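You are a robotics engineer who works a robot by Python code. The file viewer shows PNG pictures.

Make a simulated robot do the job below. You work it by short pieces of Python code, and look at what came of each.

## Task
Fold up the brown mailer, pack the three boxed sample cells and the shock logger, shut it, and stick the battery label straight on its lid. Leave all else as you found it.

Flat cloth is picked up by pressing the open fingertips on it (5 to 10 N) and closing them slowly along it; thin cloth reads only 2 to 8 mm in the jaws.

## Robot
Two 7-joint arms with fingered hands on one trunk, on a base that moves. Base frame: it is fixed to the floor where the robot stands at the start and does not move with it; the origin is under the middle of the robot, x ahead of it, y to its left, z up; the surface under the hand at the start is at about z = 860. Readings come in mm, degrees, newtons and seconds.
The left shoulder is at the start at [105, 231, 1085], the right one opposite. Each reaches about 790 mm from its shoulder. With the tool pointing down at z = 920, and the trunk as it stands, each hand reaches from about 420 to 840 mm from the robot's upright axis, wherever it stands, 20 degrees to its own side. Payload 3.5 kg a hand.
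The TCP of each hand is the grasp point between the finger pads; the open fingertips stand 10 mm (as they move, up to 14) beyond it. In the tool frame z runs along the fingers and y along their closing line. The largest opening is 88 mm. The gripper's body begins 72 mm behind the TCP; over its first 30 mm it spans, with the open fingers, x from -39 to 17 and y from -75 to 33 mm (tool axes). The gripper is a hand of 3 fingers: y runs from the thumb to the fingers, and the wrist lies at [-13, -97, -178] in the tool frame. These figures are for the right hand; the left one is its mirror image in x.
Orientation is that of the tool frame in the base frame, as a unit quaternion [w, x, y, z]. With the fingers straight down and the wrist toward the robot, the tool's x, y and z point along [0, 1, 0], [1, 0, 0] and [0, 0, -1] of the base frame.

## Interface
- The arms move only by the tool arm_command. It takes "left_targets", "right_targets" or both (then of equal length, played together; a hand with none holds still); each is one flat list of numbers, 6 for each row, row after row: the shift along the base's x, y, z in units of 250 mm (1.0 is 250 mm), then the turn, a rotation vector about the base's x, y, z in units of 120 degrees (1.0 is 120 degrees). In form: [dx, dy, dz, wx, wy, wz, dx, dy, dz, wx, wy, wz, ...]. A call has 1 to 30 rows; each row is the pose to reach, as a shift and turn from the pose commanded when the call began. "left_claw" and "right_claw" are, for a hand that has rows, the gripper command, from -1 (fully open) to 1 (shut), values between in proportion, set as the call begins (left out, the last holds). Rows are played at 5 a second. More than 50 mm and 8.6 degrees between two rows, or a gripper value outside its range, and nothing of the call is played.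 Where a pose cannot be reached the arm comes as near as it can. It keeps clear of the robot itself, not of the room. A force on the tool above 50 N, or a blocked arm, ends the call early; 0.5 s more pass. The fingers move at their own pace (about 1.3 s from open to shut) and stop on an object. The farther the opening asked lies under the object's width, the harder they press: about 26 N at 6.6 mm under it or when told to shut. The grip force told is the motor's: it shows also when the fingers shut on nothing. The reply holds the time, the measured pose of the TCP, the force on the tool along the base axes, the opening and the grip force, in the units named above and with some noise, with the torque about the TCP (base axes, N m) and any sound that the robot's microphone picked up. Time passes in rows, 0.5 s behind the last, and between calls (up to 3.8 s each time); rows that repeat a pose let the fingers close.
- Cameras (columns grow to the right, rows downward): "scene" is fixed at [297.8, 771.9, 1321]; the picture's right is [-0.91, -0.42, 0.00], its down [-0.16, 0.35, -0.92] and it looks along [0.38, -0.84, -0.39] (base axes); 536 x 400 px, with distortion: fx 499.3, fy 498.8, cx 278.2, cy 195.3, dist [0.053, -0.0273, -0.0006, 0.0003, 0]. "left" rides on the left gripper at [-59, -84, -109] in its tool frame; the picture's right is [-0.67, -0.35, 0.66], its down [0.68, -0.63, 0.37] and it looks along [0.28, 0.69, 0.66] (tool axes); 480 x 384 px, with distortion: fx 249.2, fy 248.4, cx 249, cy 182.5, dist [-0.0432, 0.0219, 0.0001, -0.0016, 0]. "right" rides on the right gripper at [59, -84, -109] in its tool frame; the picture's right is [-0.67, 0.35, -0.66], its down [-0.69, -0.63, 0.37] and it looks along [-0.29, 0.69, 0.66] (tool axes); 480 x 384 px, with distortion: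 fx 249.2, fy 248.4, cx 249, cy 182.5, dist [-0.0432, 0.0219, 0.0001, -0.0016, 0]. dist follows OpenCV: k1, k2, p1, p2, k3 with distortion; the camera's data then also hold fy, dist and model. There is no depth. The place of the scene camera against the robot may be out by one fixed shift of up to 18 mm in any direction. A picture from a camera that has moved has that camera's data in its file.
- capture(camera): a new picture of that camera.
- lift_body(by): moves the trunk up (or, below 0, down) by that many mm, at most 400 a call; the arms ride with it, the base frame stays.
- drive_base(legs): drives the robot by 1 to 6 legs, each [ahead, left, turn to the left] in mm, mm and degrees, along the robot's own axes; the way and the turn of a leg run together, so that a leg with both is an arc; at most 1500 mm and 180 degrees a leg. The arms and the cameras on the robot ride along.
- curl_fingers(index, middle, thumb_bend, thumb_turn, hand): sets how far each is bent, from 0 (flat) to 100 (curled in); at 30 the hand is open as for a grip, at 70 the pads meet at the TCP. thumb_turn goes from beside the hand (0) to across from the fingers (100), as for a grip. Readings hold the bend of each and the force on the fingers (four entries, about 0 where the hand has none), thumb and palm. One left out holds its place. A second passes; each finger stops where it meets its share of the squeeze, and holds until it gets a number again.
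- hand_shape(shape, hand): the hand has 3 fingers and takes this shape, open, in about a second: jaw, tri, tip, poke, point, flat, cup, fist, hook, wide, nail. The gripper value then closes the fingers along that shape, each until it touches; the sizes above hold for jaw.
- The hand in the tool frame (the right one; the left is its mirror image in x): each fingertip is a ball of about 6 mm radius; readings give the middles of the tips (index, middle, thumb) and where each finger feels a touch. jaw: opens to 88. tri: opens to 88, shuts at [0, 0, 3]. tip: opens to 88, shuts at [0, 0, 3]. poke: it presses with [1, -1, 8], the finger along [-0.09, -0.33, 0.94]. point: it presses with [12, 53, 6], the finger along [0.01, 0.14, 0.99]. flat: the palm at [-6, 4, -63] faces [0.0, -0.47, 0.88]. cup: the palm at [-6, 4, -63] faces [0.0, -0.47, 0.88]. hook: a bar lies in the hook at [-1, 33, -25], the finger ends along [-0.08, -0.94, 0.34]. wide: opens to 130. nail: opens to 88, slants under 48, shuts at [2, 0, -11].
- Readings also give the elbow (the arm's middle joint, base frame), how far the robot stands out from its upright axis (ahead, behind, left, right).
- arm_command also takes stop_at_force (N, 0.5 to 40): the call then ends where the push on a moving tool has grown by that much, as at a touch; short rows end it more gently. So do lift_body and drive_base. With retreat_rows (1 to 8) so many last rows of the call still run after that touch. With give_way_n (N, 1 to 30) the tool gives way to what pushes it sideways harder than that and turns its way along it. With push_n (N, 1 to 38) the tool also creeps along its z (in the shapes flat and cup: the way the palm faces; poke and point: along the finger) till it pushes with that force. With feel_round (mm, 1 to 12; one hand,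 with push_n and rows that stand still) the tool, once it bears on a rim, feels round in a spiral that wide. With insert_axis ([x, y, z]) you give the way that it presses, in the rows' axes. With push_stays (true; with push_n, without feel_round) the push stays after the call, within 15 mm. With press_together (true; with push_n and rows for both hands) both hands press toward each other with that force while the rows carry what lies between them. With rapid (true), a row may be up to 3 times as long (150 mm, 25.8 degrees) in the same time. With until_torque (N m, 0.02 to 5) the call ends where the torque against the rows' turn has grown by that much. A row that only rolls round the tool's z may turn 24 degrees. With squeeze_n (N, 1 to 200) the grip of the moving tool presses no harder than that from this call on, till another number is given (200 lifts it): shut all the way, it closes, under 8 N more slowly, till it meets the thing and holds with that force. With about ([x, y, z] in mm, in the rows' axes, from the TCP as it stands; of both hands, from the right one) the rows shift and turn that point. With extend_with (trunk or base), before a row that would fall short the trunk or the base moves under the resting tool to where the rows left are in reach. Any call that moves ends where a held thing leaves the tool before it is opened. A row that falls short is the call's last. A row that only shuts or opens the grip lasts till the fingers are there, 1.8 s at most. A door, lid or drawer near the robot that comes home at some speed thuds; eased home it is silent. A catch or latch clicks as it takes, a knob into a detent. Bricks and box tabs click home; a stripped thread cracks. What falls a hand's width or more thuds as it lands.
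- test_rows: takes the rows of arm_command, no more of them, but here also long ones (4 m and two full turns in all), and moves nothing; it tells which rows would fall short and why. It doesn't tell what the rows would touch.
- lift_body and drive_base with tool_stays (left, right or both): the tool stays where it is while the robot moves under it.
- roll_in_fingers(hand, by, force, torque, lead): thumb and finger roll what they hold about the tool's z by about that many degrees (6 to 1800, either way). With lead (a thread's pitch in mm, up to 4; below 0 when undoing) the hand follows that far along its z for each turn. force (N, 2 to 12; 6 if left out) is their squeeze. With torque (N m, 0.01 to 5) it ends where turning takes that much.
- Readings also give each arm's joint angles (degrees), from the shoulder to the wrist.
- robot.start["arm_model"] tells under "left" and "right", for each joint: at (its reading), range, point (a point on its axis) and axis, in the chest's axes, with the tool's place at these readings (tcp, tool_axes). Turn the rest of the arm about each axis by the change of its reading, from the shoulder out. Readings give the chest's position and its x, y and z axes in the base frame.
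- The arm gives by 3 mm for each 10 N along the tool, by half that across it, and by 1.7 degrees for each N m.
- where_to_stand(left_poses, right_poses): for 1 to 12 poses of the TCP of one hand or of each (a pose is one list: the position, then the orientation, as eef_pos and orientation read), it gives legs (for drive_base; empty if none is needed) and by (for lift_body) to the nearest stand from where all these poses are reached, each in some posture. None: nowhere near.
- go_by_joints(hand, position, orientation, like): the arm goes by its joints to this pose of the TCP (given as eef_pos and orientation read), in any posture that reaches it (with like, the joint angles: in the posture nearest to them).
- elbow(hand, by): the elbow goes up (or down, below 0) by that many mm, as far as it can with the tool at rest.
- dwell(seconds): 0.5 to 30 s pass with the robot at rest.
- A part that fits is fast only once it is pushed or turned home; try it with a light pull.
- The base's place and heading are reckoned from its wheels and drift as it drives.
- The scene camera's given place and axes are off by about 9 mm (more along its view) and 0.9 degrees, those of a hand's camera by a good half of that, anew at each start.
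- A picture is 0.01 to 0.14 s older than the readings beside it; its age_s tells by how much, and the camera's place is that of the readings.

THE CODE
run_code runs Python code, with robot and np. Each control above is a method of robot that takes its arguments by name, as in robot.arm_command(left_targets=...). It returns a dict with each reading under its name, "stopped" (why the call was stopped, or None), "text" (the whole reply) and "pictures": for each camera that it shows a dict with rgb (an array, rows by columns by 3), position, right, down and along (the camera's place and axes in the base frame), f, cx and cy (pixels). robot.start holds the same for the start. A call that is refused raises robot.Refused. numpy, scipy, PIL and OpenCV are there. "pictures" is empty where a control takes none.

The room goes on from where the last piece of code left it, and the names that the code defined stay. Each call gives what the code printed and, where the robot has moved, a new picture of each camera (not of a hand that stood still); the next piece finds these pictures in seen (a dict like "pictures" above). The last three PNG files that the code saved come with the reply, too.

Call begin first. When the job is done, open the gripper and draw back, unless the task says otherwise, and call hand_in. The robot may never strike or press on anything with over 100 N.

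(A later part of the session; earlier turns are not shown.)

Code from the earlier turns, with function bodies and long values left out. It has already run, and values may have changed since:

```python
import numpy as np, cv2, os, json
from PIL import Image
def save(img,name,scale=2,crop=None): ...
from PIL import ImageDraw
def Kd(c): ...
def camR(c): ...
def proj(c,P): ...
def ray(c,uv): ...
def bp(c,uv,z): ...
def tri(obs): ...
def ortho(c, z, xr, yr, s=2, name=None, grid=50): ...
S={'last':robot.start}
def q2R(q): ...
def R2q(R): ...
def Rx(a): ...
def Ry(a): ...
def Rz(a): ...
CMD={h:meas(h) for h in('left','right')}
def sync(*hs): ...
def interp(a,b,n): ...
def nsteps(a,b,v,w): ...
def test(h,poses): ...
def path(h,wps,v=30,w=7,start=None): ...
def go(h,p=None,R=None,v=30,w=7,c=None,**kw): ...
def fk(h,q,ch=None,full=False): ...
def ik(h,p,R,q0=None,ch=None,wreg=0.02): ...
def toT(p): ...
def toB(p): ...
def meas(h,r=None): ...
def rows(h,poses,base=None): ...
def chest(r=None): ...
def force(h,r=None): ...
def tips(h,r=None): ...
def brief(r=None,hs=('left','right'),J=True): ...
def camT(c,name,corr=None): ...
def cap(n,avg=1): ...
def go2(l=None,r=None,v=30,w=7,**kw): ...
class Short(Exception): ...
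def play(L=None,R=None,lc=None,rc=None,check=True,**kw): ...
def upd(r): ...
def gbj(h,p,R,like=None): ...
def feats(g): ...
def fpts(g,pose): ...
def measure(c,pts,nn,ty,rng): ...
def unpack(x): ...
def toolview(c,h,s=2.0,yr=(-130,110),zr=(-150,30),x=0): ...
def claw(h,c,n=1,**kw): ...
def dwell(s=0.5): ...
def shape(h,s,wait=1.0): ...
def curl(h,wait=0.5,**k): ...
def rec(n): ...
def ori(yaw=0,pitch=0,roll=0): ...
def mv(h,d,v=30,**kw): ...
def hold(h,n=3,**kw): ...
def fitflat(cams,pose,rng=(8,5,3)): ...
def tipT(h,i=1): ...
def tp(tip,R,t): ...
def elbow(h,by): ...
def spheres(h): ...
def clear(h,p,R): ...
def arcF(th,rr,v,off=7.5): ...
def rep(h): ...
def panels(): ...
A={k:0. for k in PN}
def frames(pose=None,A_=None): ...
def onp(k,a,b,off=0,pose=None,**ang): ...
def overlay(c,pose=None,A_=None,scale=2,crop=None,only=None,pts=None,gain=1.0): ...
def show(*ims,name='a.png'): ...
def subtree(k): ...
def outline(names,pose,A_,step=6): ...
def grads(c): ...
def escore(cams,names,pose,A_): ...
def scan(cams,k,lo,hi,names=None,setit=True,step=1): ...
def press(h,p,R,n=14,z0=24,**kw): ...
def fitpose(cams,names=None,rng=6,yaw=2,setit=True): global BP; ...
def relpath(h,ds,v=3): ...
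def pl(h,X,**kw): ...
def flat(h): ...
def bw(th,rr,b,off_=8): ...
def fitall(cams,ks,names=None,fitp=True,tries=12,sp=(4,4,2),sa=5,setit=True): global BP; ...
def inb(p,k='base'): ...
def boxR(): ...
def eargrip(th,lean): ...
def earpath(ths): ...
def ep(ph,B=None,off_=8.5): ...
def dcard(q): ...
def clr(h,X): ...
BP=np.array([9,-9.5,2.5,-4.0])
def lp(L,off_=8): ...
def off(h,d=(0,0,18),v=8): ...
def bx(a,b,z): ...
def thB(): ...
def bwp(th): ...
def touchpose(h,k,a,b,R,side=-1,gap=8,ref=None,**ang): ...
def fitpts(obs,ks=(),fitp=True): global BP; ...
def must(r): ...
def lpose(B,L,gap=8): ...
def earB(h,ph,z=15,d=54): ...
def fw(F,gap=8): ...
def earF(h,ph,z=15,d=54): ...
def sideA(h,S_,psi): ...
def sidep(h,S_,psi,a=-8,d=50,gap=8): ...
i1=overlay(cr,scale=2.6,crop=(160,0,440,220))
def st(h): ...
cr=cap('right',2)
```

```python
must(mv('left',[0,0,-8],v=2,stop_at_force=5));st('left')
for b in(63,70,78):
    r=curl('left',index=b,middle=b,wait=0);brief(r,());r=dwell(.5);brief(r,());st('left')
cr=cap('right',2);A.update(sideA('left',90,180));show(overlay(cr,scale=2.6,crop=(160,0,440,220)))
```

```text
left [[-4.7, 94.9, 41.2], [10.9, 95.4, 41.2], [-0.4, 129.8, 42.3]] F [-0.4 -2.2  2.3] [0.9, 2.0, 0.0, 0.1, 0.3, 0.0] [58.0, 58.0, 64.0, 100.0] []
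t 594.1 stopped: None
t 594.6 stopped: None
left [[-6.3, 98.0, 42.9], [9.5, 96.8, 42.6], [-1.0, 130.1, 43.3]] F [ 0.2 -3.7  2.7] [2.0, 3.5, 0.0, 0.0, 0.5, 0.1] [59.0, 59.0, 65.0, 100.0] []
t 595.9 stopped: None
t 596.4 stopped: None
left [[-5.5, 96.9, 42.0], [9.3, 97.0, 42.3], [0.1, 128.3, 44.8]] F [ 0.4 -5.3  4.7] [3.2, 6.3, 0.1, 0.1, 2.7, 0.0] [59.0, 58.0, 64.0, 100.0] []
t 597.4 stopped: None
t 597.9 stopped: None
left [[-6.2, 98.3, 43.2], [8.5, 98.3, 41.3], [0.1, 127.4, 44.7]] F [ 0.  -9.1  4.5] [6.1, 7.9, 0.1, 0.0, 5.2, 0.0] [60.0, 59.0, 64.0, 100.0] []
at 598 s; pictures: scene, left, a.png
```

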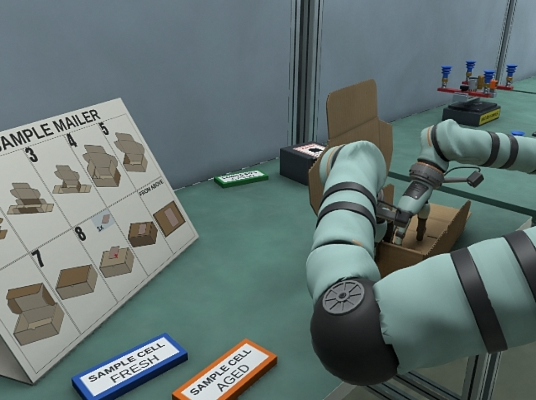

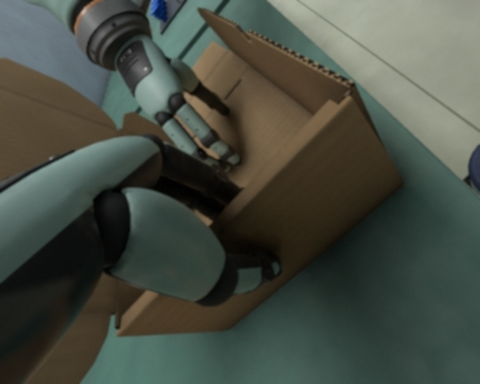

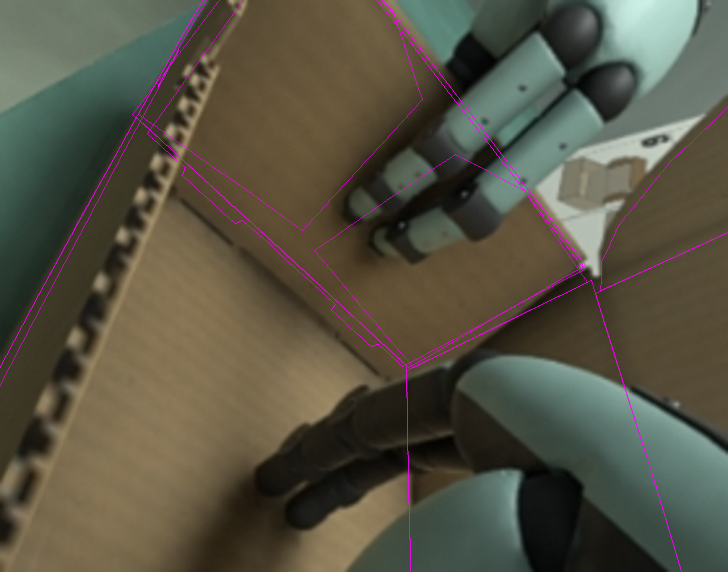

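```python
r=hold('left',1,squeeze_n=30)
r=mv('left',boxR()@[0,-2,3],v=1.5);brief(r,());st('left')
r=curl('left',index=85,middle=85,thumb_bend=78,wait=0);brief(r,());r=dwell(1);brief(r,());st('left');st('right')
cr=cap('right',2);show(overlay(cr,scale=2.6,crop=(160,0,440,220)))
```

```text
!! left off by [ 0.1 -2.4  4. ] 0.5
t 599.7 stopped: None
left [[-7.2, 99.2, 45.3], [8.9, 98.3, 42.6], [0.1, 128.1, 45.7]] F [ 1.5 -6.4  0. ] [3.4, 5.0, 0.0, 0.0, 3.1, 0.0] [61.0, 60.0, 64.0, 100.0] []
t 600.8 stopped: None
t 601.8 stopped: None
left [[-4.8, 101.9, 44.3], [8.8, 102.0, 43.4], [0.1, 128.2, 44.9]] F [-0.7 -1.7 -0.5] [9.3, 7.0, 0.0, 0.1, 15.1, 0.0] [63.0, 62.0, 68.0, 100.0] []
right [[0.4, 2.0, 9.1], [14.3, -2.0, 8.9], [-18.0, -79.8, 8.1]] F [-0.5  0.6 14.9] [0.1, 5.9, 0.1, 0.1, 9.8, 0.0] [38.0, 38.0, 38.0, 98.0] []
at 602 s; pictures: scene, left, a.png
```

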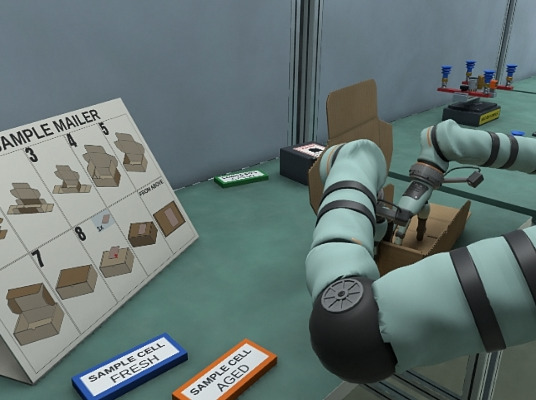

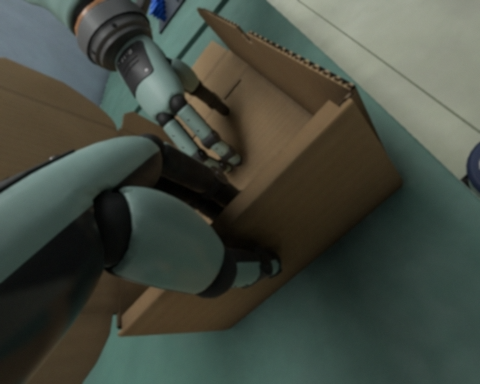

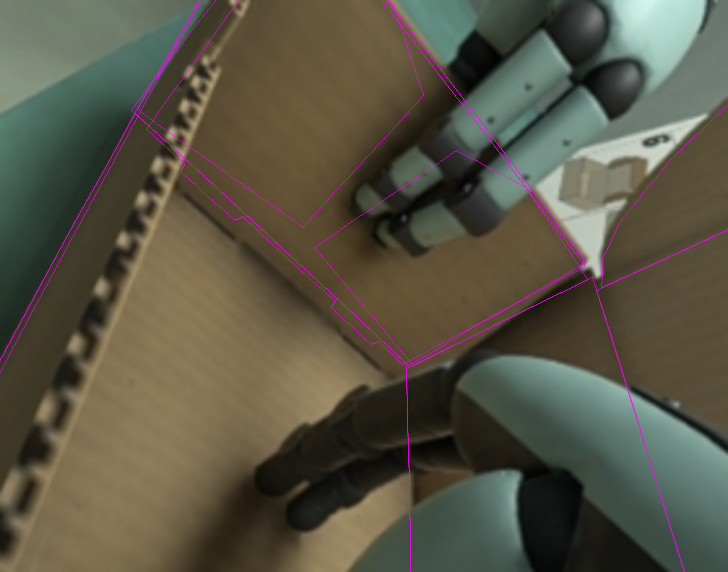

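```python
r=curl('left',index=100,middle=100,thumb_bend=95,wait=0);brief(r,());r=dwell(1.5);brief(r,());st('left');st('right');print(r['left_gripper_force'])
cr=cap('right',2);show(overlay(cr,scale=2.6,crop=(160,0,440,220),only=['base']))
```

```text
t 602.8 stopped: None
t 604.4 stopped: None
left [[-4.3, 102.9, 45.2], [9.0, 102.2, 43.9], [-0.7, 124.8, 45.7]] F [-1.8 -0.9 -1.4] [7.8, 6.8, 0.0, 0.1, 15.7, 0.1] [66.0, 65.0, 68.0, 100.0] []
right [[0.7, 1.8, 9.0], [14.0, -1.8, 9.3], [-17.8, -79.9, 8.0]] F [ 0.7 -0.2 15.9] [0.0, 6.0, 0.0, 0.1, 10.2, 0.0] [38.0, 38.0, 38.0, 98.0] []
15.2
at 604 s; pictures: scene, a.png
```

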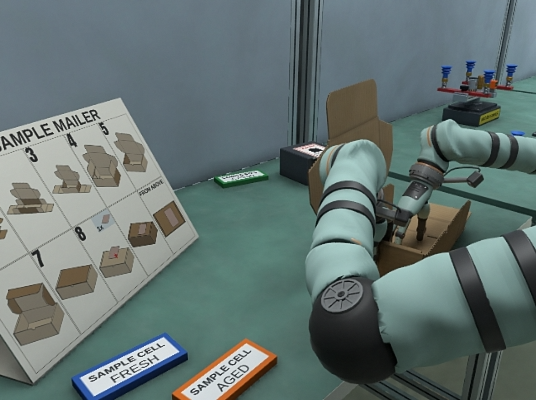

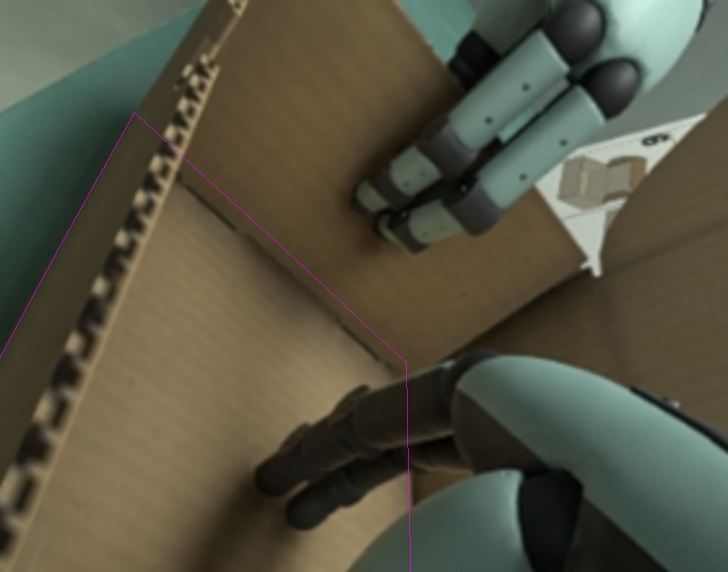

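```python
cr=cap('right',6)
def boxortho(c,z,ar,br,s=4,grid=10):
    as_=np.arange(ar[1],ar[0],-1/s);bs=np.arange(br[1],br[0],-1/s);Aa,Bb=np.meshgrid(as_,bs,indexing='ij')
    Q=np.stack([Aa,Bb,np.zeros_like(Aa)],-1)@boxR().T+[BP[0],BP[1],z];uv=proj(c,Q).astype(np.float32)
    im=cv2.remap(c['rgb'],uv[...,0],uv[...,1],cv2.INTER_CUBIC);im=(255*(im/255.)**0.7).astype(np.uint8);I=Image.fromarray(im);D=ImageDraw.Draw(I,'RGBA')
    for a in np.arange(np.ceil(ar[0]/grid)*grid,ar[1],grid): D.line([(0,(ar[1]-a)*s),(12,(ar[1]-a)*s)],fill=(255,255,0,200));D.text((14,(ar[1]-a)*s-5),'%d'%a,fill=(255,255,0,255))
    for b in np.arange(np.ceil(br[0]/grid)*grid,br[1],grid): D.line([((br[1]-b)*s,0),((br[1]-b)*s,I.height)],fill=(255,255,0,50));D.text(((br[1]-b)*s+2,2),'%d'%b,fill=(255,255,0,255))
    return np.array(I)
show(boxortho(cr,2.5,(-85,85),(60,130)),boxortho(cr,2.5,(-85,85),(-130,-60)))
print(S['last']['text'][:0], S['last']['left_fingertips'])
```

```text
[[-3.7, 10.3, 3.2], [9.6, 11.0, 4.6], [-0.1, -11.6, 2.9]]
at 605 s; pictures: a.png
```

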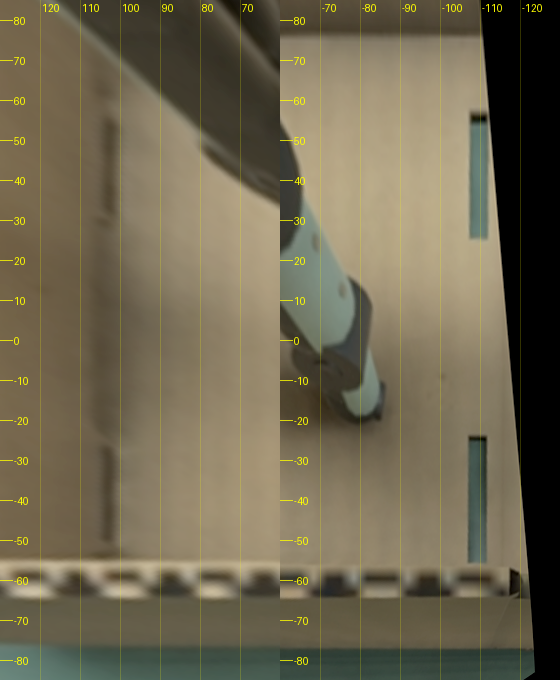

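```python
r=curl('left',index=55,middle=55,thumb_bend=62,wait=0.5);st('left')
sync('left');must(mv('left',boxR()@[0,2,-19],v=2.5,stop_at_force=6));st('left')
for i in range(2):
    r=curl('left',index=100,middle=100,thumb_bend=80,wait=0);brief(r,());r=dwell(1);brief(r,());st('left')
cr=cap('right',4);show(overlay(cr,scale=2.6,crop=(160,0,440,220),only=['base']),boxortho(cr,2.5,(-85,85),(60,130),3.4))
```

```text
left [[-5.7, 90.9, 44.1], [8.9, 91.6, 45.5], [-0.1, 129.6, 45.4]] F [ 0.2  0.6 -0.9] [0.0, 0.0, 0.0, 0.1, 0.1, 0.0] [55.0, 55.0, 62.0, 100.0] []
left [[-4.8, 94.5, 23.2], [9.8, 95.2, 24.6], [0.9, 133.2, 24.5]] F [0.6 0.3 0. ] [0.1, 0.0, 0.0, 0.0, 0.1, 0.1] [55.0, 55.0, 62.0, 100.0] []
t 610.4 stopped: None
t 611.4 stopped: None
left [[-2.8, 110.4, 28.8], [8.1, 110.7, 30.2], [-0.3, 126.3, 26.0]] F [-1.7  0.5 -0.1] [11.9, 10.5, 0.1, 0.0, 21.6, 0.0] [71.0, 71.0, 69.0, 100.0] []
t 612.2 stopped: None
t 613.2 stopped: None
left [[-5.4, 111.5, 27.8], [5.6, 110.1, 29.1], [-1.4, 126.9, 25.2]] F [ 2.3 -4.2  0. ] [9.9, 11.8, 0.0, 0.1, 17.2, 0.0] [72.0, 72.0, 68.0, 100.0] []
at 613 s; pictures: scene, left, a.png
```

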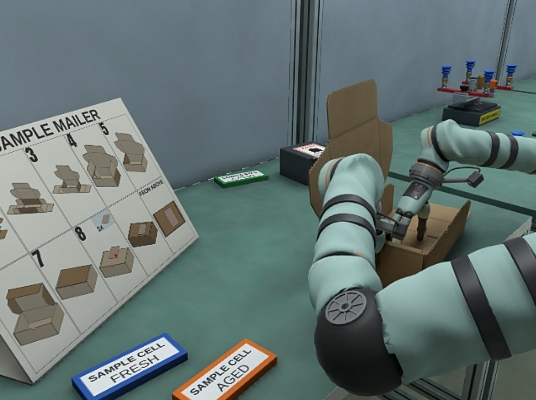

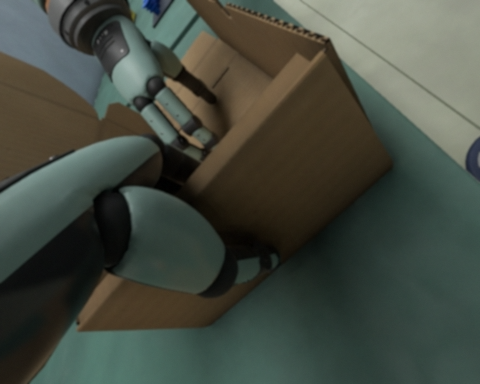

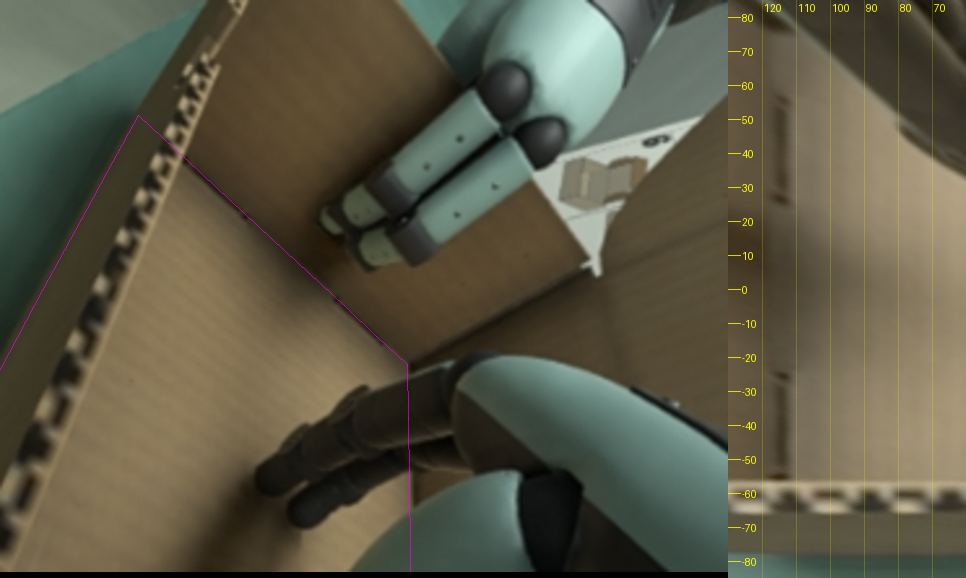

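```python
print([k for k in S['last'] if not k.startswith(('left','right'))])
r=curl('left',index=50,middle=50,thumb_bend=55,wait=0);brief(r,());r=dwell(1);brief(r,());st('left')
cr=cap('right',4);show(overlay(cr,scale=2.6,crop=(160,0,440,220),only=[]),boxortho(cr,2.5,(-85,85),(60,130),3.4))
```

```text
['stopped', 'text', 'taken', 'pictures', 'time', 'trunk travel left (down, up)', 'robot x, y, heading', 'stands out', 'chest position', 'chest axes', 'stopped in row 6 (right hand)', 'stopped in row 4 (right hand)', 'stopped in row 5 (right hand)', 'stopped in row 5 (left hand)', 'stopped in row 6 (left hand)', 'stopped in row 8 (left hand)', 'stopped in row 12 (left hand)', 'stopped in row 3 (left hand)']
t 614.5 stopped: None
  >> heard: click, click
t 615.5 stopped: None
left [[-4.2, 88.4, 26.1], [10.5, 89.4, 26.4], [1.2, 141.5, 27.5]] F [0.2 0.3 0. ] [0.0, 0.0, 0.1, 0.1, 0.0, 0.0] [50.0, 50.0, 53.0, 100.0] []
at 615 s; pictures: scene, left, a.png
```

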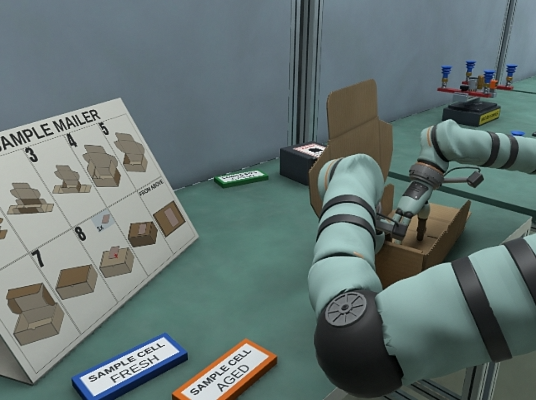

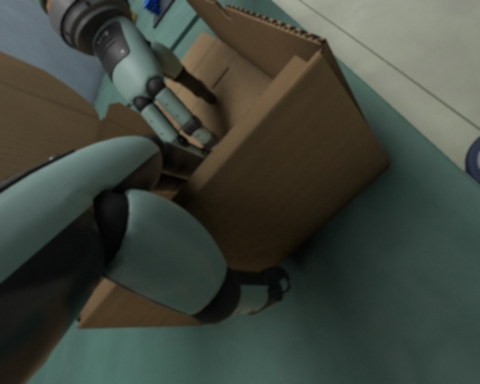

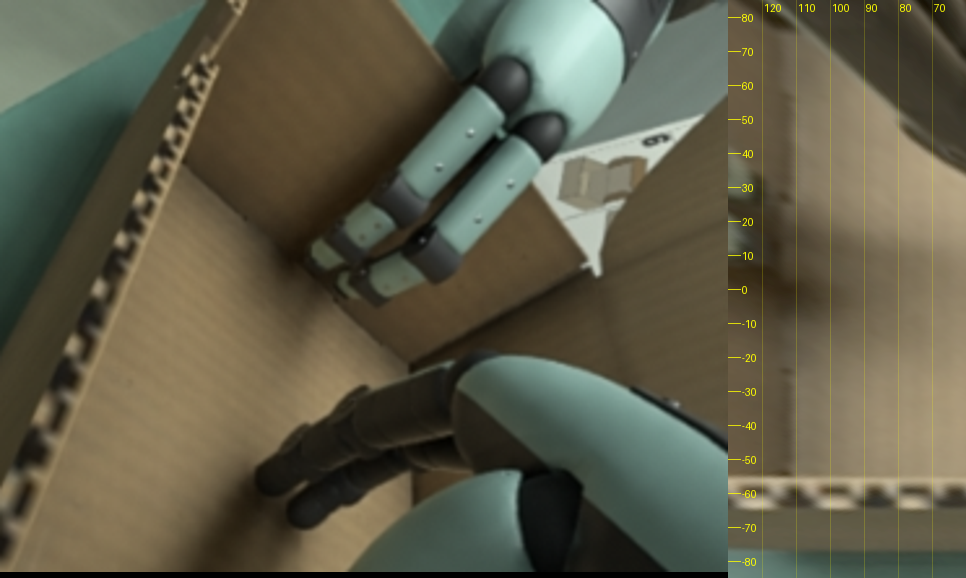

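```python
off('right',(0,0,20));go('right',bx(-10,-60,135),boxR()@ori(60,0))
BP=BP+np.r_[boxR()@[0.5,2.5,0],0]
sync('left');mv('left',boxR()@[0,0,14],v=5)
r=hold('left',1,squeeze_n=20)
curl('left',index=80,middle=80,thumb_bend=76,wait=1);st('left')
def carry(h,newBP,n,**kw):
    global BP
    p0,R0=CMD[h];o0=np.r_[BP[:2],0];X=[]
    for t in np.linspace(0,1,n+1)[1:]:
        b=BP+(np.array(newBP)-BP)*t;Rr=Rz(b[3]-BP[3]);X.append((np.r_[b[:2],0]+Rr@(p0-o0),Rr@R0))
    r=pl(h,X,**kw);BP=np.array(newBP,float);return r
must(carry('left',[-12,-10,2.5,-16],20,stop_at_force=6));st('left')
cs,cr=cap('scene',2),cap('right',2);A.update(Fel=90,Bel=90);A.update(sideA('left',90,180))
show(overlay(cs,scale=2,crop=(230,60,536,380)),overlay(cr,scale=1.6))
```

```text
left [[-6.9, 103.2, 40.1], [8.7, 103.6, 43.5], [-1.1, 120.8, 41.3]] F [-0.6 -0.2 -0.1] [8.8, 7.5, 0.0, 0.0, 16.3, 0.0] [67.0, 70.0, 71.0, 100.0] []
left [[-7.0, 102.6, 41.0], [9.5, 104.0, 45.4], [-4.2, 120.1, 41.5]] F [-0.1 -0.3  0. ] [10.7, 6.0, 0.1, 0.0, 16.5, 0.1] [67.0, 71.0, 71.0, 100.0] []
at 626 s; pictures: scene, right, left, a.png
```

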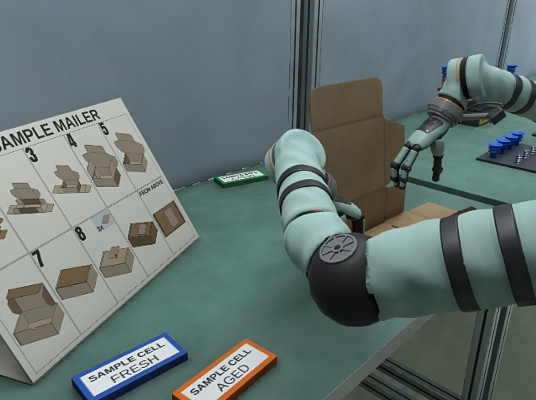

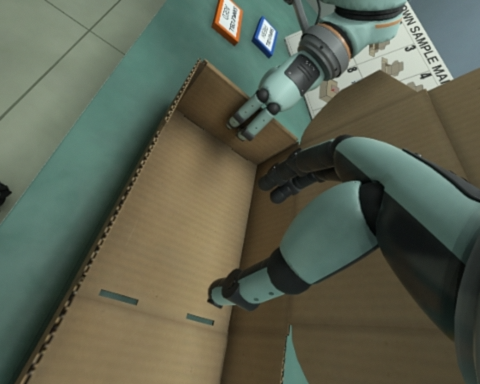

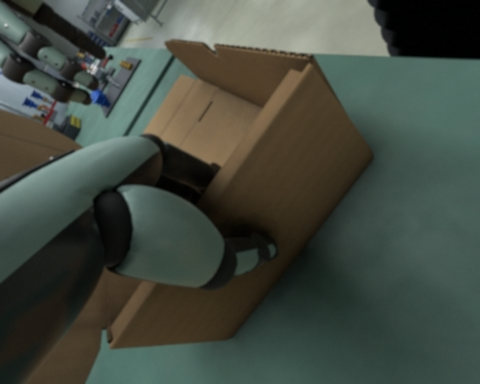

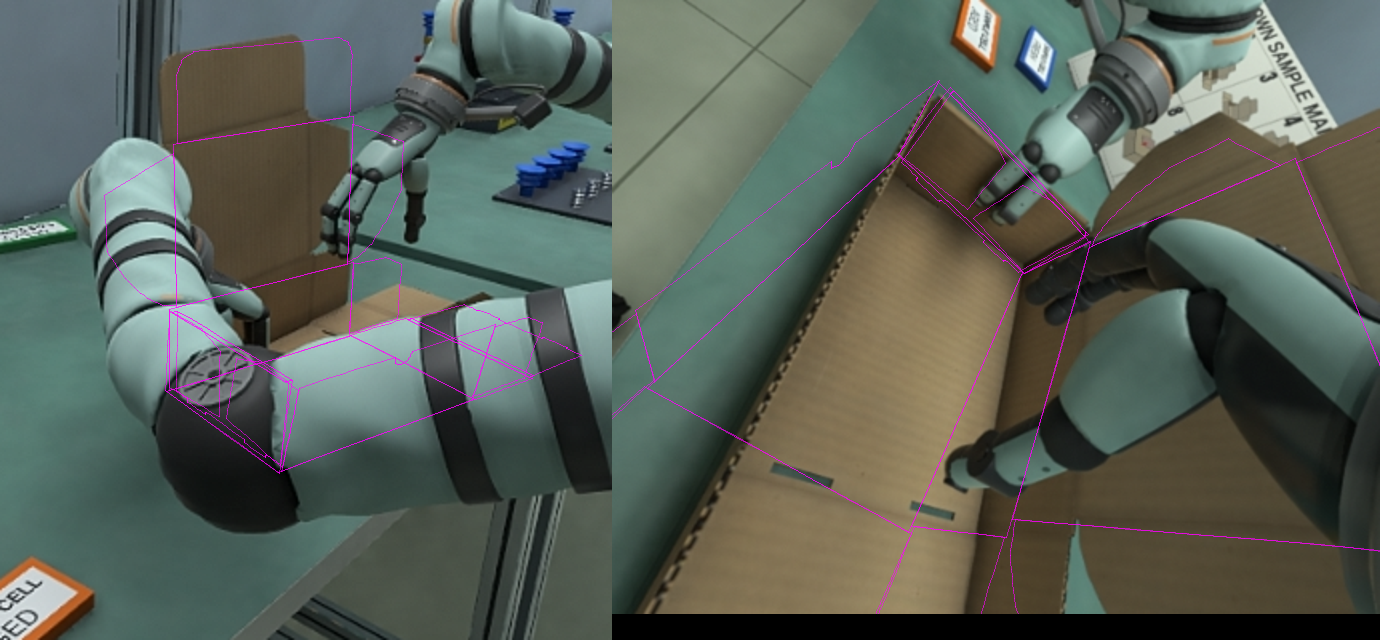

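```python
print(fitpts([(cr,'base',-40,-112,(119,297)),(cr,'base',40,-112,(200,319)),(cr,'F',-157.4,114.9,(203,60))]))
print(fitall([cs,cr],['F','B','Lid'],sp=(1.5,1.5,.7),sa=2))
show(overlay(cs,scale=2,crop=(230,60,536,380)),overlay(cr,scale=1.6))
```

```text
(array([ 12.9, -17.7,   2.5,  -5.9]), {}, np.float64(1.4))
(array([  8.4, -13.9,   2.5,  -4.3]), {'F': 84.5, 'B': 85.4, 'Lid': -0.4}, np.float64(0.58))
at 626 s; pictures: a.png
```

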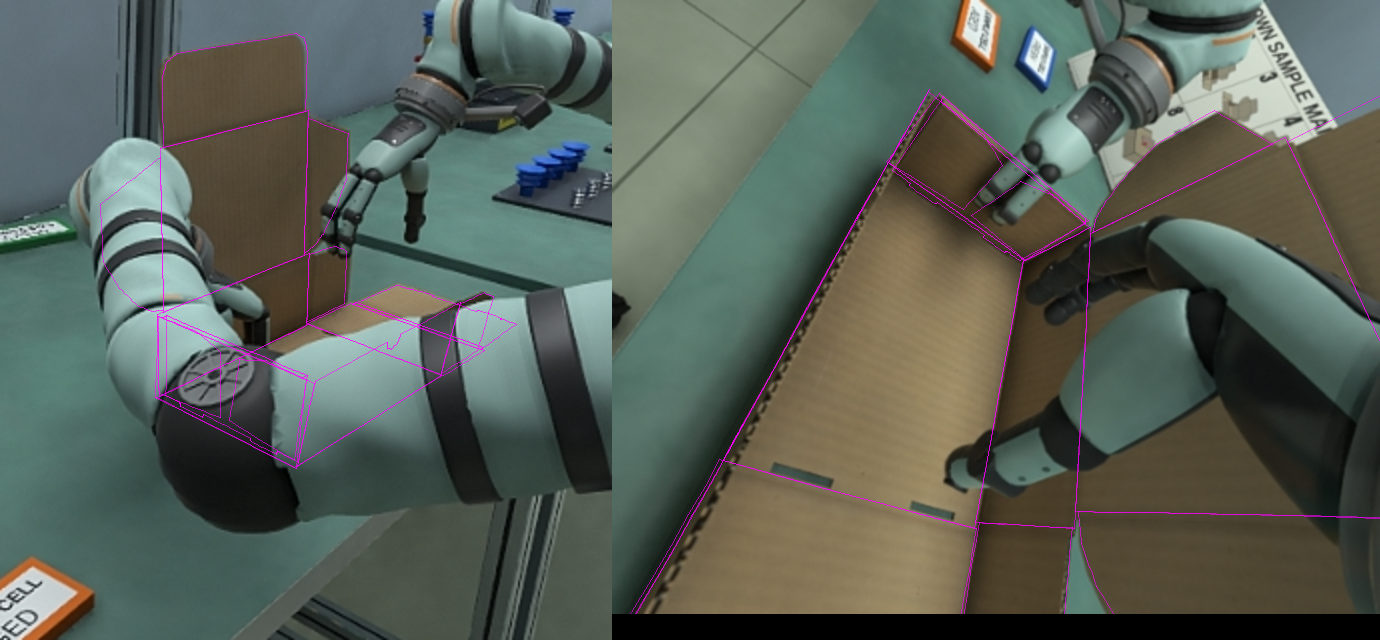

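```python
go('right',bx(-45,-85,120),boxR()@ori(80,0),c=0.5)
must(go('right',bx(-45,-85,24),None,v=12,stop_at_force=4))
p0=CMD['right'][0].copy()
must(pl('right',path('right',[(p0+[-25,1,0],None),(p0+[-56,6,0],boxR()@ori(72,0))],v=4),stop_at_force=5));st('right')
mv('right',[18,0,0],v=6);mv('right',[0,-10,110],v=20,c=-1)
BP=np.array([-15,-10,2.5,-16.])
cs,cr=cap('scene',2),cap('right',2)
print(fitall([cs,cr],['F','B','Lid'],sp=(4,3,2),sa=2))
show(overlay(cs,scale=2,crop=(230,60,536,380)),overlay(cr,scale=1.6))
```

```text
right [[-99.7, -64.4, 18.0], [-86.5, -69.5, 19.8], [-106.5, -99.7, 20.1]] F [ 0.7 -0.4  0.6] [0.1, 0.1, 0.0, 0.0, 0.5, 0.1] [60.0, 60.0, 61.0, 100.0] []
(array([ -9.6, -10.7,   2.5, -13.1]), {'F': 86.4, 'B': 85.9, 'Lid': -2.2}, np.float64(0.49))
at 639 s; pictures: scene, right, a.png
```

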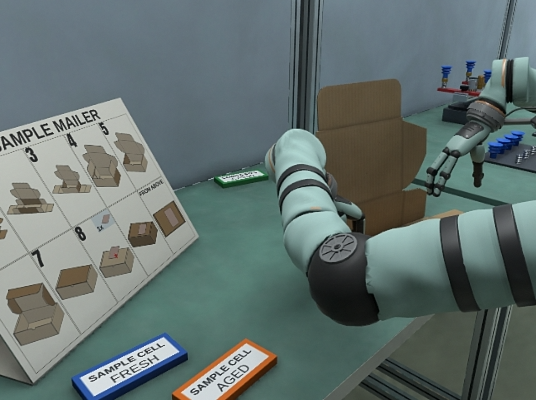

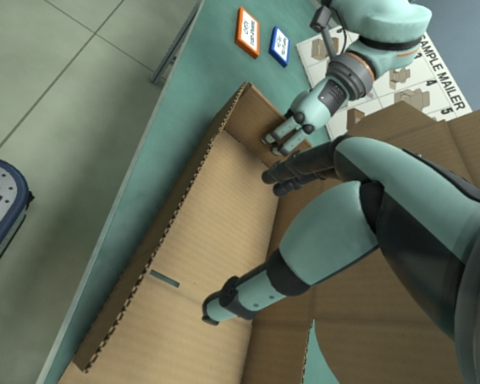

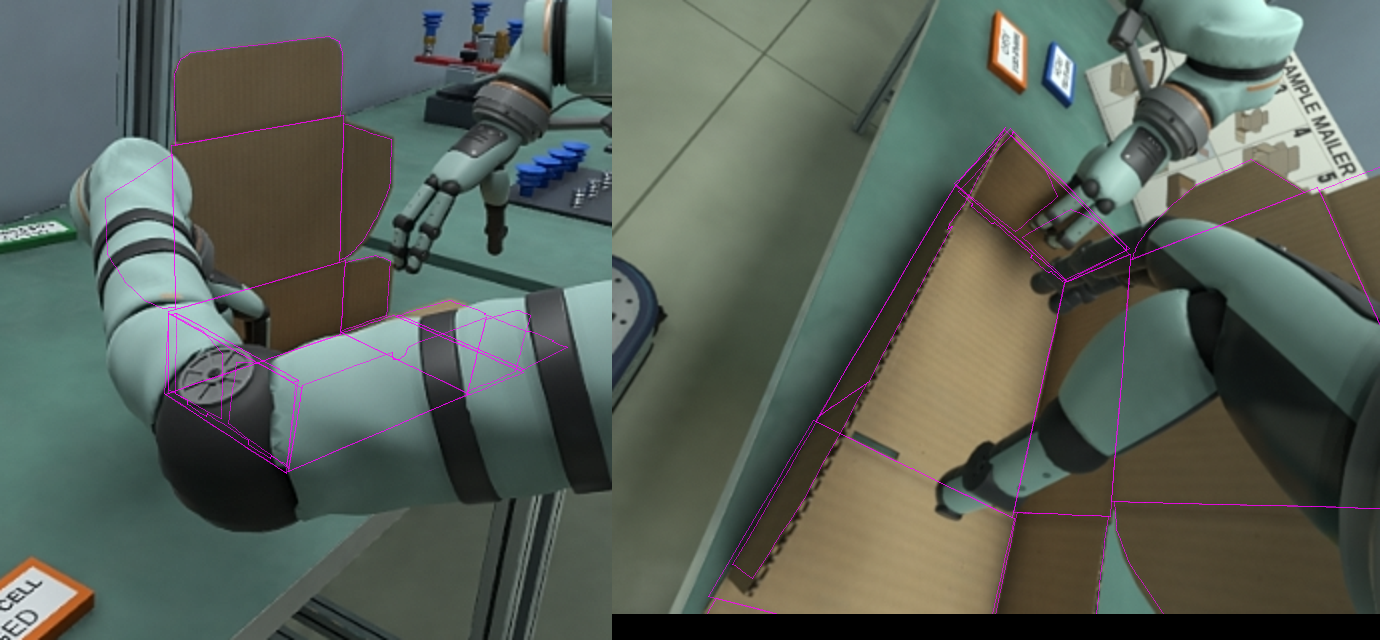

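```python
go('right',bx(-45,-85,120),boxR()@ori(80,0),c=0.5)
must(go('right',bx(-45,-85,24),None,v=12,stop_at_force=4))
p0=CMD['right'][0].copy()
must(pl('right',path('right',[(p0+boxR()@[-36,0,0],None)],v=4),stop_at_force=5));st('right')
mv('right',boxR()@[20,0,0],v=6);mv('right',[0,-10,110],v=20,c=-1)
curl('left',index=40,middle=40,thumb_bend=40,wait=0.5)
off('left',(0,0,75),v=15)
go('right',bx(-10,-220,150),boxR()@ori(70,0))
shape('left','jaw',1);claw('left',-0.6,4)
BP=np.array([-15,-10,2.5,-16.])
cs,cr,cl=cap('scene',2),cap('right',2),cap('left',2)
print(fitall([cs,cr,cl],['F','B','Lid'],sp=(3,3,1.5),sa=2))
show(overlay(cl,scale=1.6),overlay(cr,scale=1.6))
```

```text
right [[-81.3, -66.3, 20.0], [-67.0, -67.9, 20.7], [-81.8, -101.0, 22.2]] F [ 0.8 -0.2  0.5] [0.0, 0.0, 0.0, 0.0, 0.8, 0.0] [60.0, 60.0, 60.0, 100.0] []
(array([-11.5, -14.1,   2.5, -14.8]), {'F': 87.5, 'B': 87.4, 'Lid': -4.6}, np.float64(0.82))
at 659 s; pictures: scene, right, left, a.png
```

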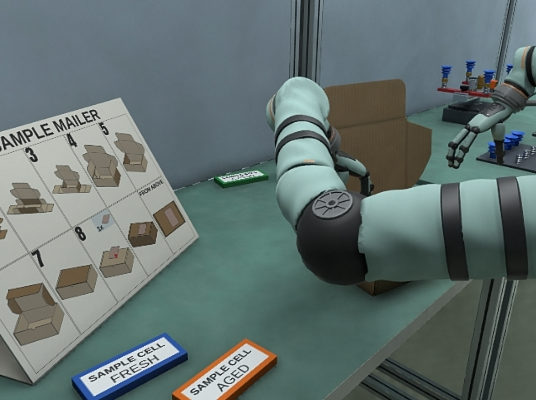

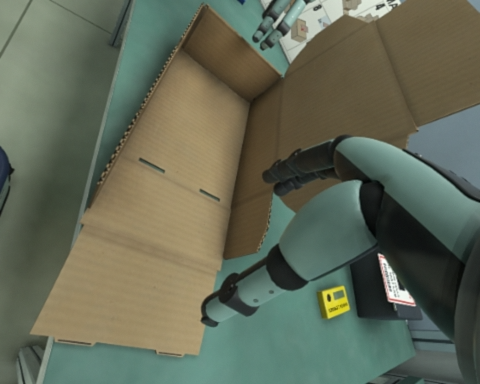

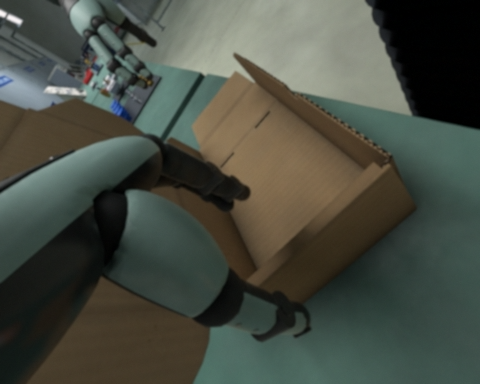

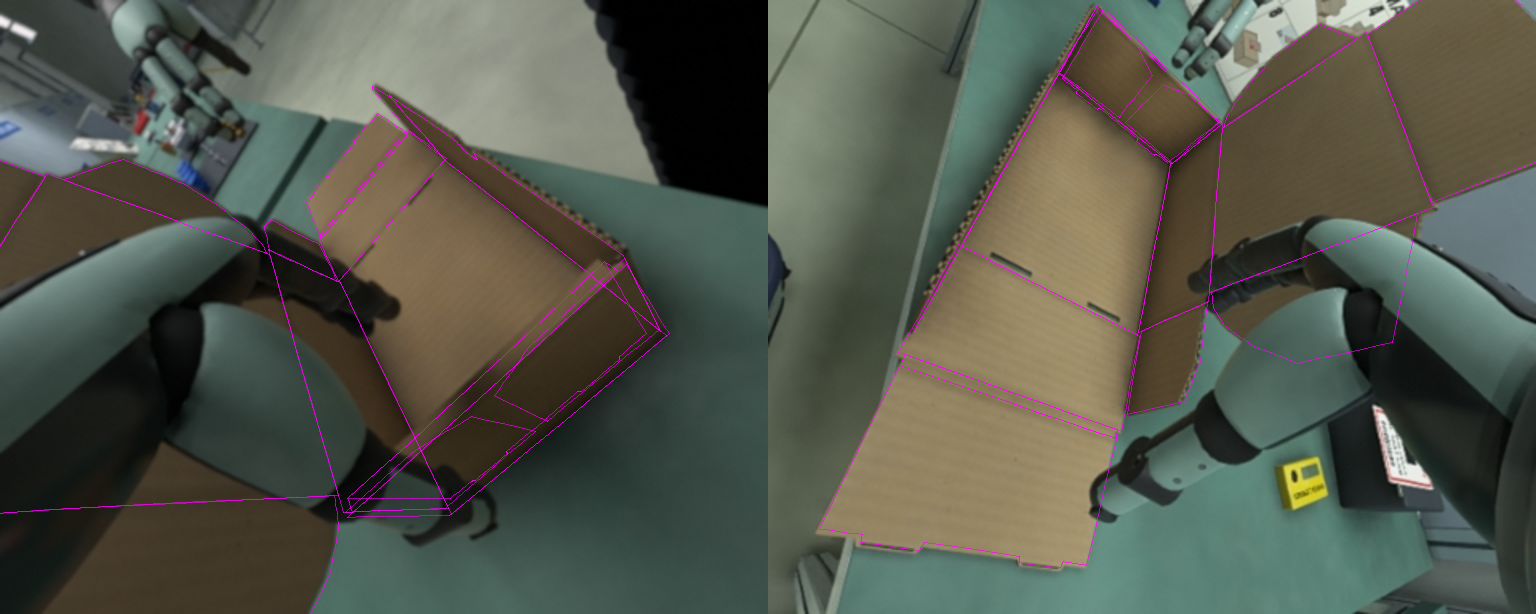

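```python
A.update(F=85,B=87,Lid=-4,Ber=0,Fer=0)
go('left',bx(-4,36,125),boxR()@ori(-72,-1))
press('left',bx(-4,36,0),boxR()@ori(-72,-1),n=17);st('left')
flat('right')
p,R=earB('right',0)
X=path('right',[(p+boxR()@[16,-70,70],R),(p+boxR()@[16,-40,2],R),(p+boxR()@[14,0,0],R)],v=22);print(clr('right',X));pl('right',X)
must(pl('right',path('right',[earB('right',f) for f in(0,10,20,30,42)],v=4,w=3),stop_at_force=3.2));dwell();st('right')
cs,cl=cap('scene',2),cap('left',2);A['Ber']=42
show(overlay(cl,scale=1.6))
```

```text
STOPPED stopped in row 5 (left hand): the force on the tool changed by as much as was asked; the commanded pose now lies on the row's line, as far along as the tool got
t 666.2 stopped: None
  left [-5.2 21.7 11.4] F [ 0.3  0.9 17.5] open 70.2 ff [0.0, 7.8, 0.0, 0.0, 9.9, 0.1] J [58, 33, -49, 89, 101, -78, -12]
[[-7.8, -19.5, 8.0], [6.2, -19.3, 8.7], [-8.5, 63.1, 9.1]]
left [[5.0, -4.3, 7.0], [18.4, -0.5, 7.7], [-16.7, 75.5, 8.1]] F [ 0.1  0.9 17.5] [0.0, 7.8, 0.0, 0.0, 9.9, 0.1] [38.0, 38.0, 38.0, 98.0] []
[[9.9, 79.9, -21.5], [-9.2, 89.5, -16.3], [89.6, -38.7, -76.0]] [1.0, 1.0, 0.0, 4.0]
('table', [43, 59, 37, 58, 72, 36, 34, 37, 38], 'card', 505)
!! right off by [ 3.2  1.6 -2.2] 0.4
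!! right off by [ 4.1  1.5 -1.5] 0.3
right [[46.1, -167.9, 10.2], [62.1, -154.8, 12.7], [-30.2, -298.2, 39.3]] F [ 0.6 -0.4 -0.2] [0.5, 0.0, 0.0, 0.1, 0.0, 0.0] [5.0, 1.0, 0.0, 4.0] []
at 680 s; pictures: scene, right, left, a.png
```

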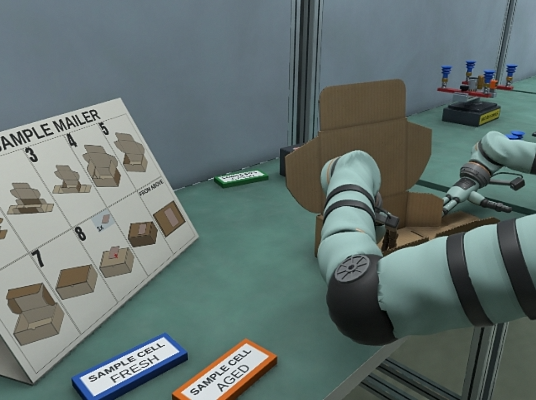

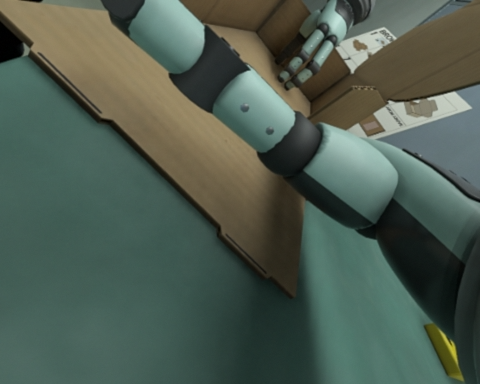

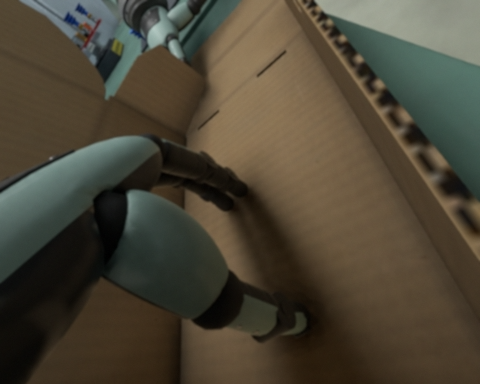

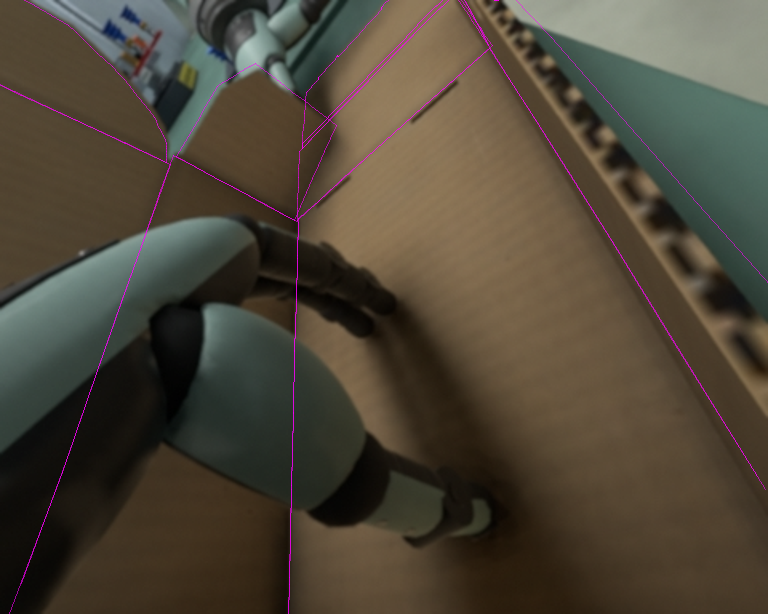

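```python
sync('right')
must(pl('right',path('right',[earB('right',f,d=50) for f in(55,68,80,90,100,110,117,124)],v=4,w=3),stop_at_force=3.5));dwell();st('right')
pl('right',path('right',[earB('right',f,d=50) for f in(110,95,80,65)],v=6,w=3))
cl=cap('left',2);print(scan([cl],'Ber',70,105))
p,R=earF('right',0)
X=path('right',[(CMD['right'][0]+boxR()@[0,-70,20],None),(p+boxR()@[-16,-50,40],R),(p+boxR()@[-16,-30,2],R),(p+boxR()@[-12,0,0],R)],v=20);print(clr('right',X));pl('right',X)
must(pl('right',path('right',[earF('right',f) for f in(0,10,20,30,42)],v=4,w=3),stop_at_force=3.2));dwell();st('right')
cl=cap('left',2);A['Fer']=40;show(overlay(cl,scale=1.6))
```

```text
right [[16.5, -102.3, 16.5], [46.6, -95.4, 23.9], [-86.9, -213.1, 40.9]] F [-2.6 -0.4 -0.6] [0.1, 2.1, 0.0, 0.0, 0.0, 0.1] [0.0, 0.0, 0.0, 4.0] []
('Ber', 90.0, 0.43, 0.3)
('table', [48, 64, 42, 63, 77, 41, 39, 42, 43], 'card', 527)
right [[-68.1, -165.7, 16.2], [-47.6, -155.5, 23.1], [-172.8, -274.6, 41.9]] F [-1.7 -0.   0. ] [0.0, 1.3, 0.0, 0.0, 0.0, 0.0] [1.0, 0.0, 0.0, 4.0] []
at 697 s; pictures: scene, right, left, a.png
```

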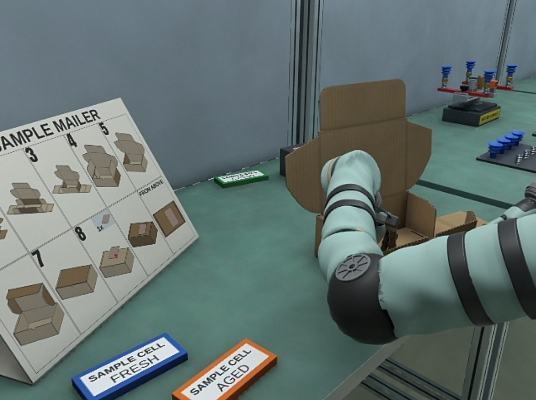

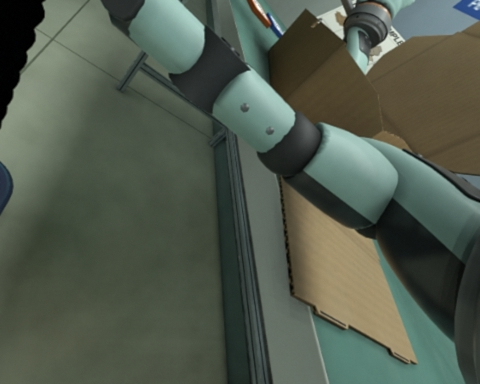

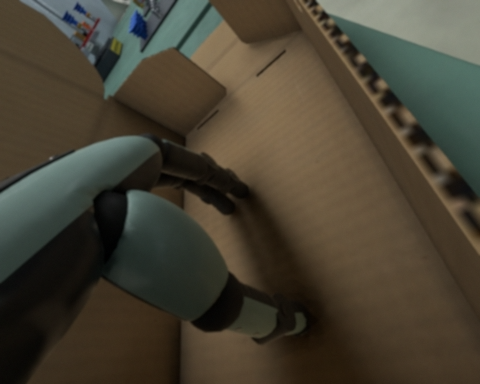

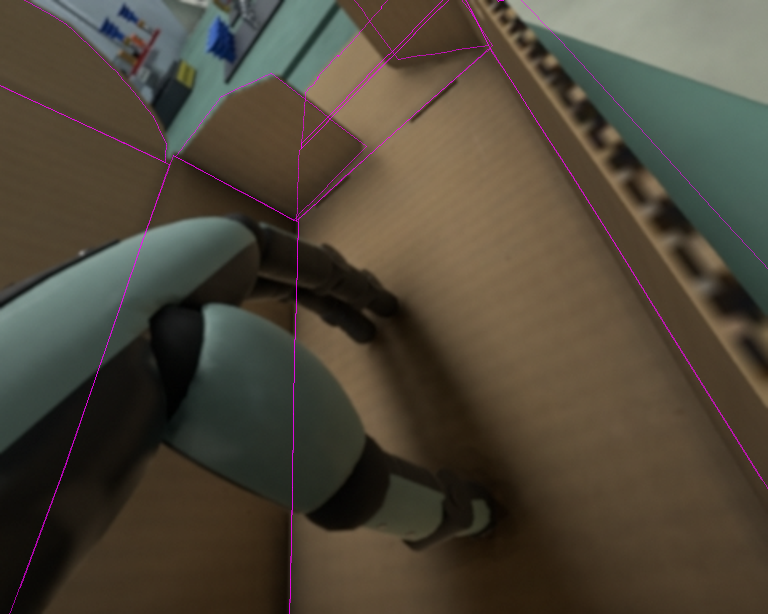

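```python
must(pl('right',path('right',[earF('right',f,d=50) for f in(55,68,80,90,100,110,116,121)],v=4,w=3),stop_at_force=3.5));dwell();st('right')
pl('right',path('right',[earF('right',f,d=50) for f in(110,95,80,65)],v=6,w=3))
pl('right',relpath('right',[boxR()@[0,-50,25],boxR()@[-10,-130,50]],20))
flat('right')
cl,cr=cap('left',2),cap('right',2);A['Fer']=85;print(fitall([cl,cr],['F','B','Fer','Ber'],sp=(1,1,.5),sa=2))
show(overlay(cl,scale=1.6),overlay(cr,scale=1.6))
```

```text
STOPPED stopped in row 16 (right hand): the force on the tool changed by as much as was asked; the commanded pose now lies on the row's line, as far along as the tool got
t 702.5 stopped: stopped in row 16 (right hand): the force on the tool changed by as much as was asked; the commanded pose now lies on the row's line, as far along as the tool got
  left [-4.8 22.3 11.6] F [ 0.5  1.  15.8] open 68.1 ff [1.1, 4.9, 0.0, 0.0, 10.5, 0.0] J [58, 33, -49, 89, 102, -78, -12]
  right [-106.2 -204.4  -21.7] F [-0.9  0.   0.3] open 138.8 ff [0.1, 0.8, 0.0, 0.0, 0.0, 0.0] J [12, 56, -18, 115, 107, -66, -30]
  >> stopped in row 16 (right hand): the force on the tool changed by as much as was asked; the commanded pose now lies on the row's line, as far along as the tool got
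Traceback (most recent call last):
  File "code89", line 2, in <module>
    must(pl('right',path('right',[earF('right',f,d=50) for f in(55,68,80,90,100,110,116,121)],v=4,w=3),stop_at_force=3.5));dwell();st('right')
    ~~~~^^^^^^^^^^^^^^^^^^^^^^^^^^^^^^^^^^^^^^^^^^^^^^^^^^^^^^^^^^^^^^^^^^^^^^^^^^^^^^^^^^^^^^^^^^^^^^^^^^^^^^^^^^^^^^^^^^
  File "code63", line 3, in must
    if r['stopped']: brief(r);raise Short('force stop')
                              ^^^^^^^^^^^^^^^^^^^^^^^^^
Short: force stop
at 702 s; pictures: scene, right
```

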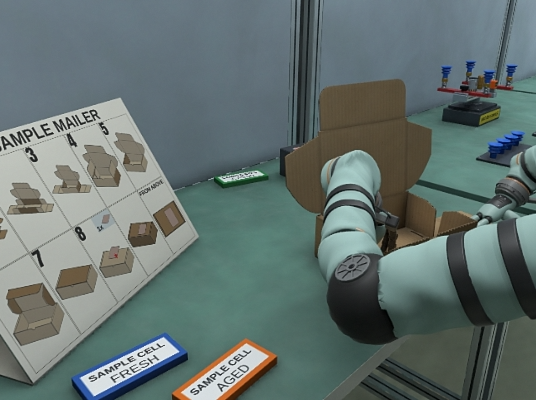

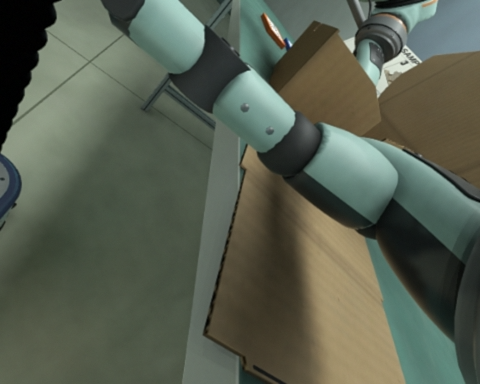

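```python
dwell();st('right');cl=cap('left',3);print(scan([cl],'Fer',70,125));show(overlay(cl,scale=3.5,crop=(150,0,350,160)))
```

```text
right [[-47.3, -136.0, 16.3], [-28.7, -130.8, 5.5], [-134.1, -259.2, 41.3]] F [-0.6 -0.2  2.2] [0.0, 2.6, 0.0, 0.0, 0.1, 0.1] [1.0, 6.0, 0.0, 4.0] []
('Fer', 83.0, 0.35, 0.13)
at 703 s; pictures: scene, a.png
```

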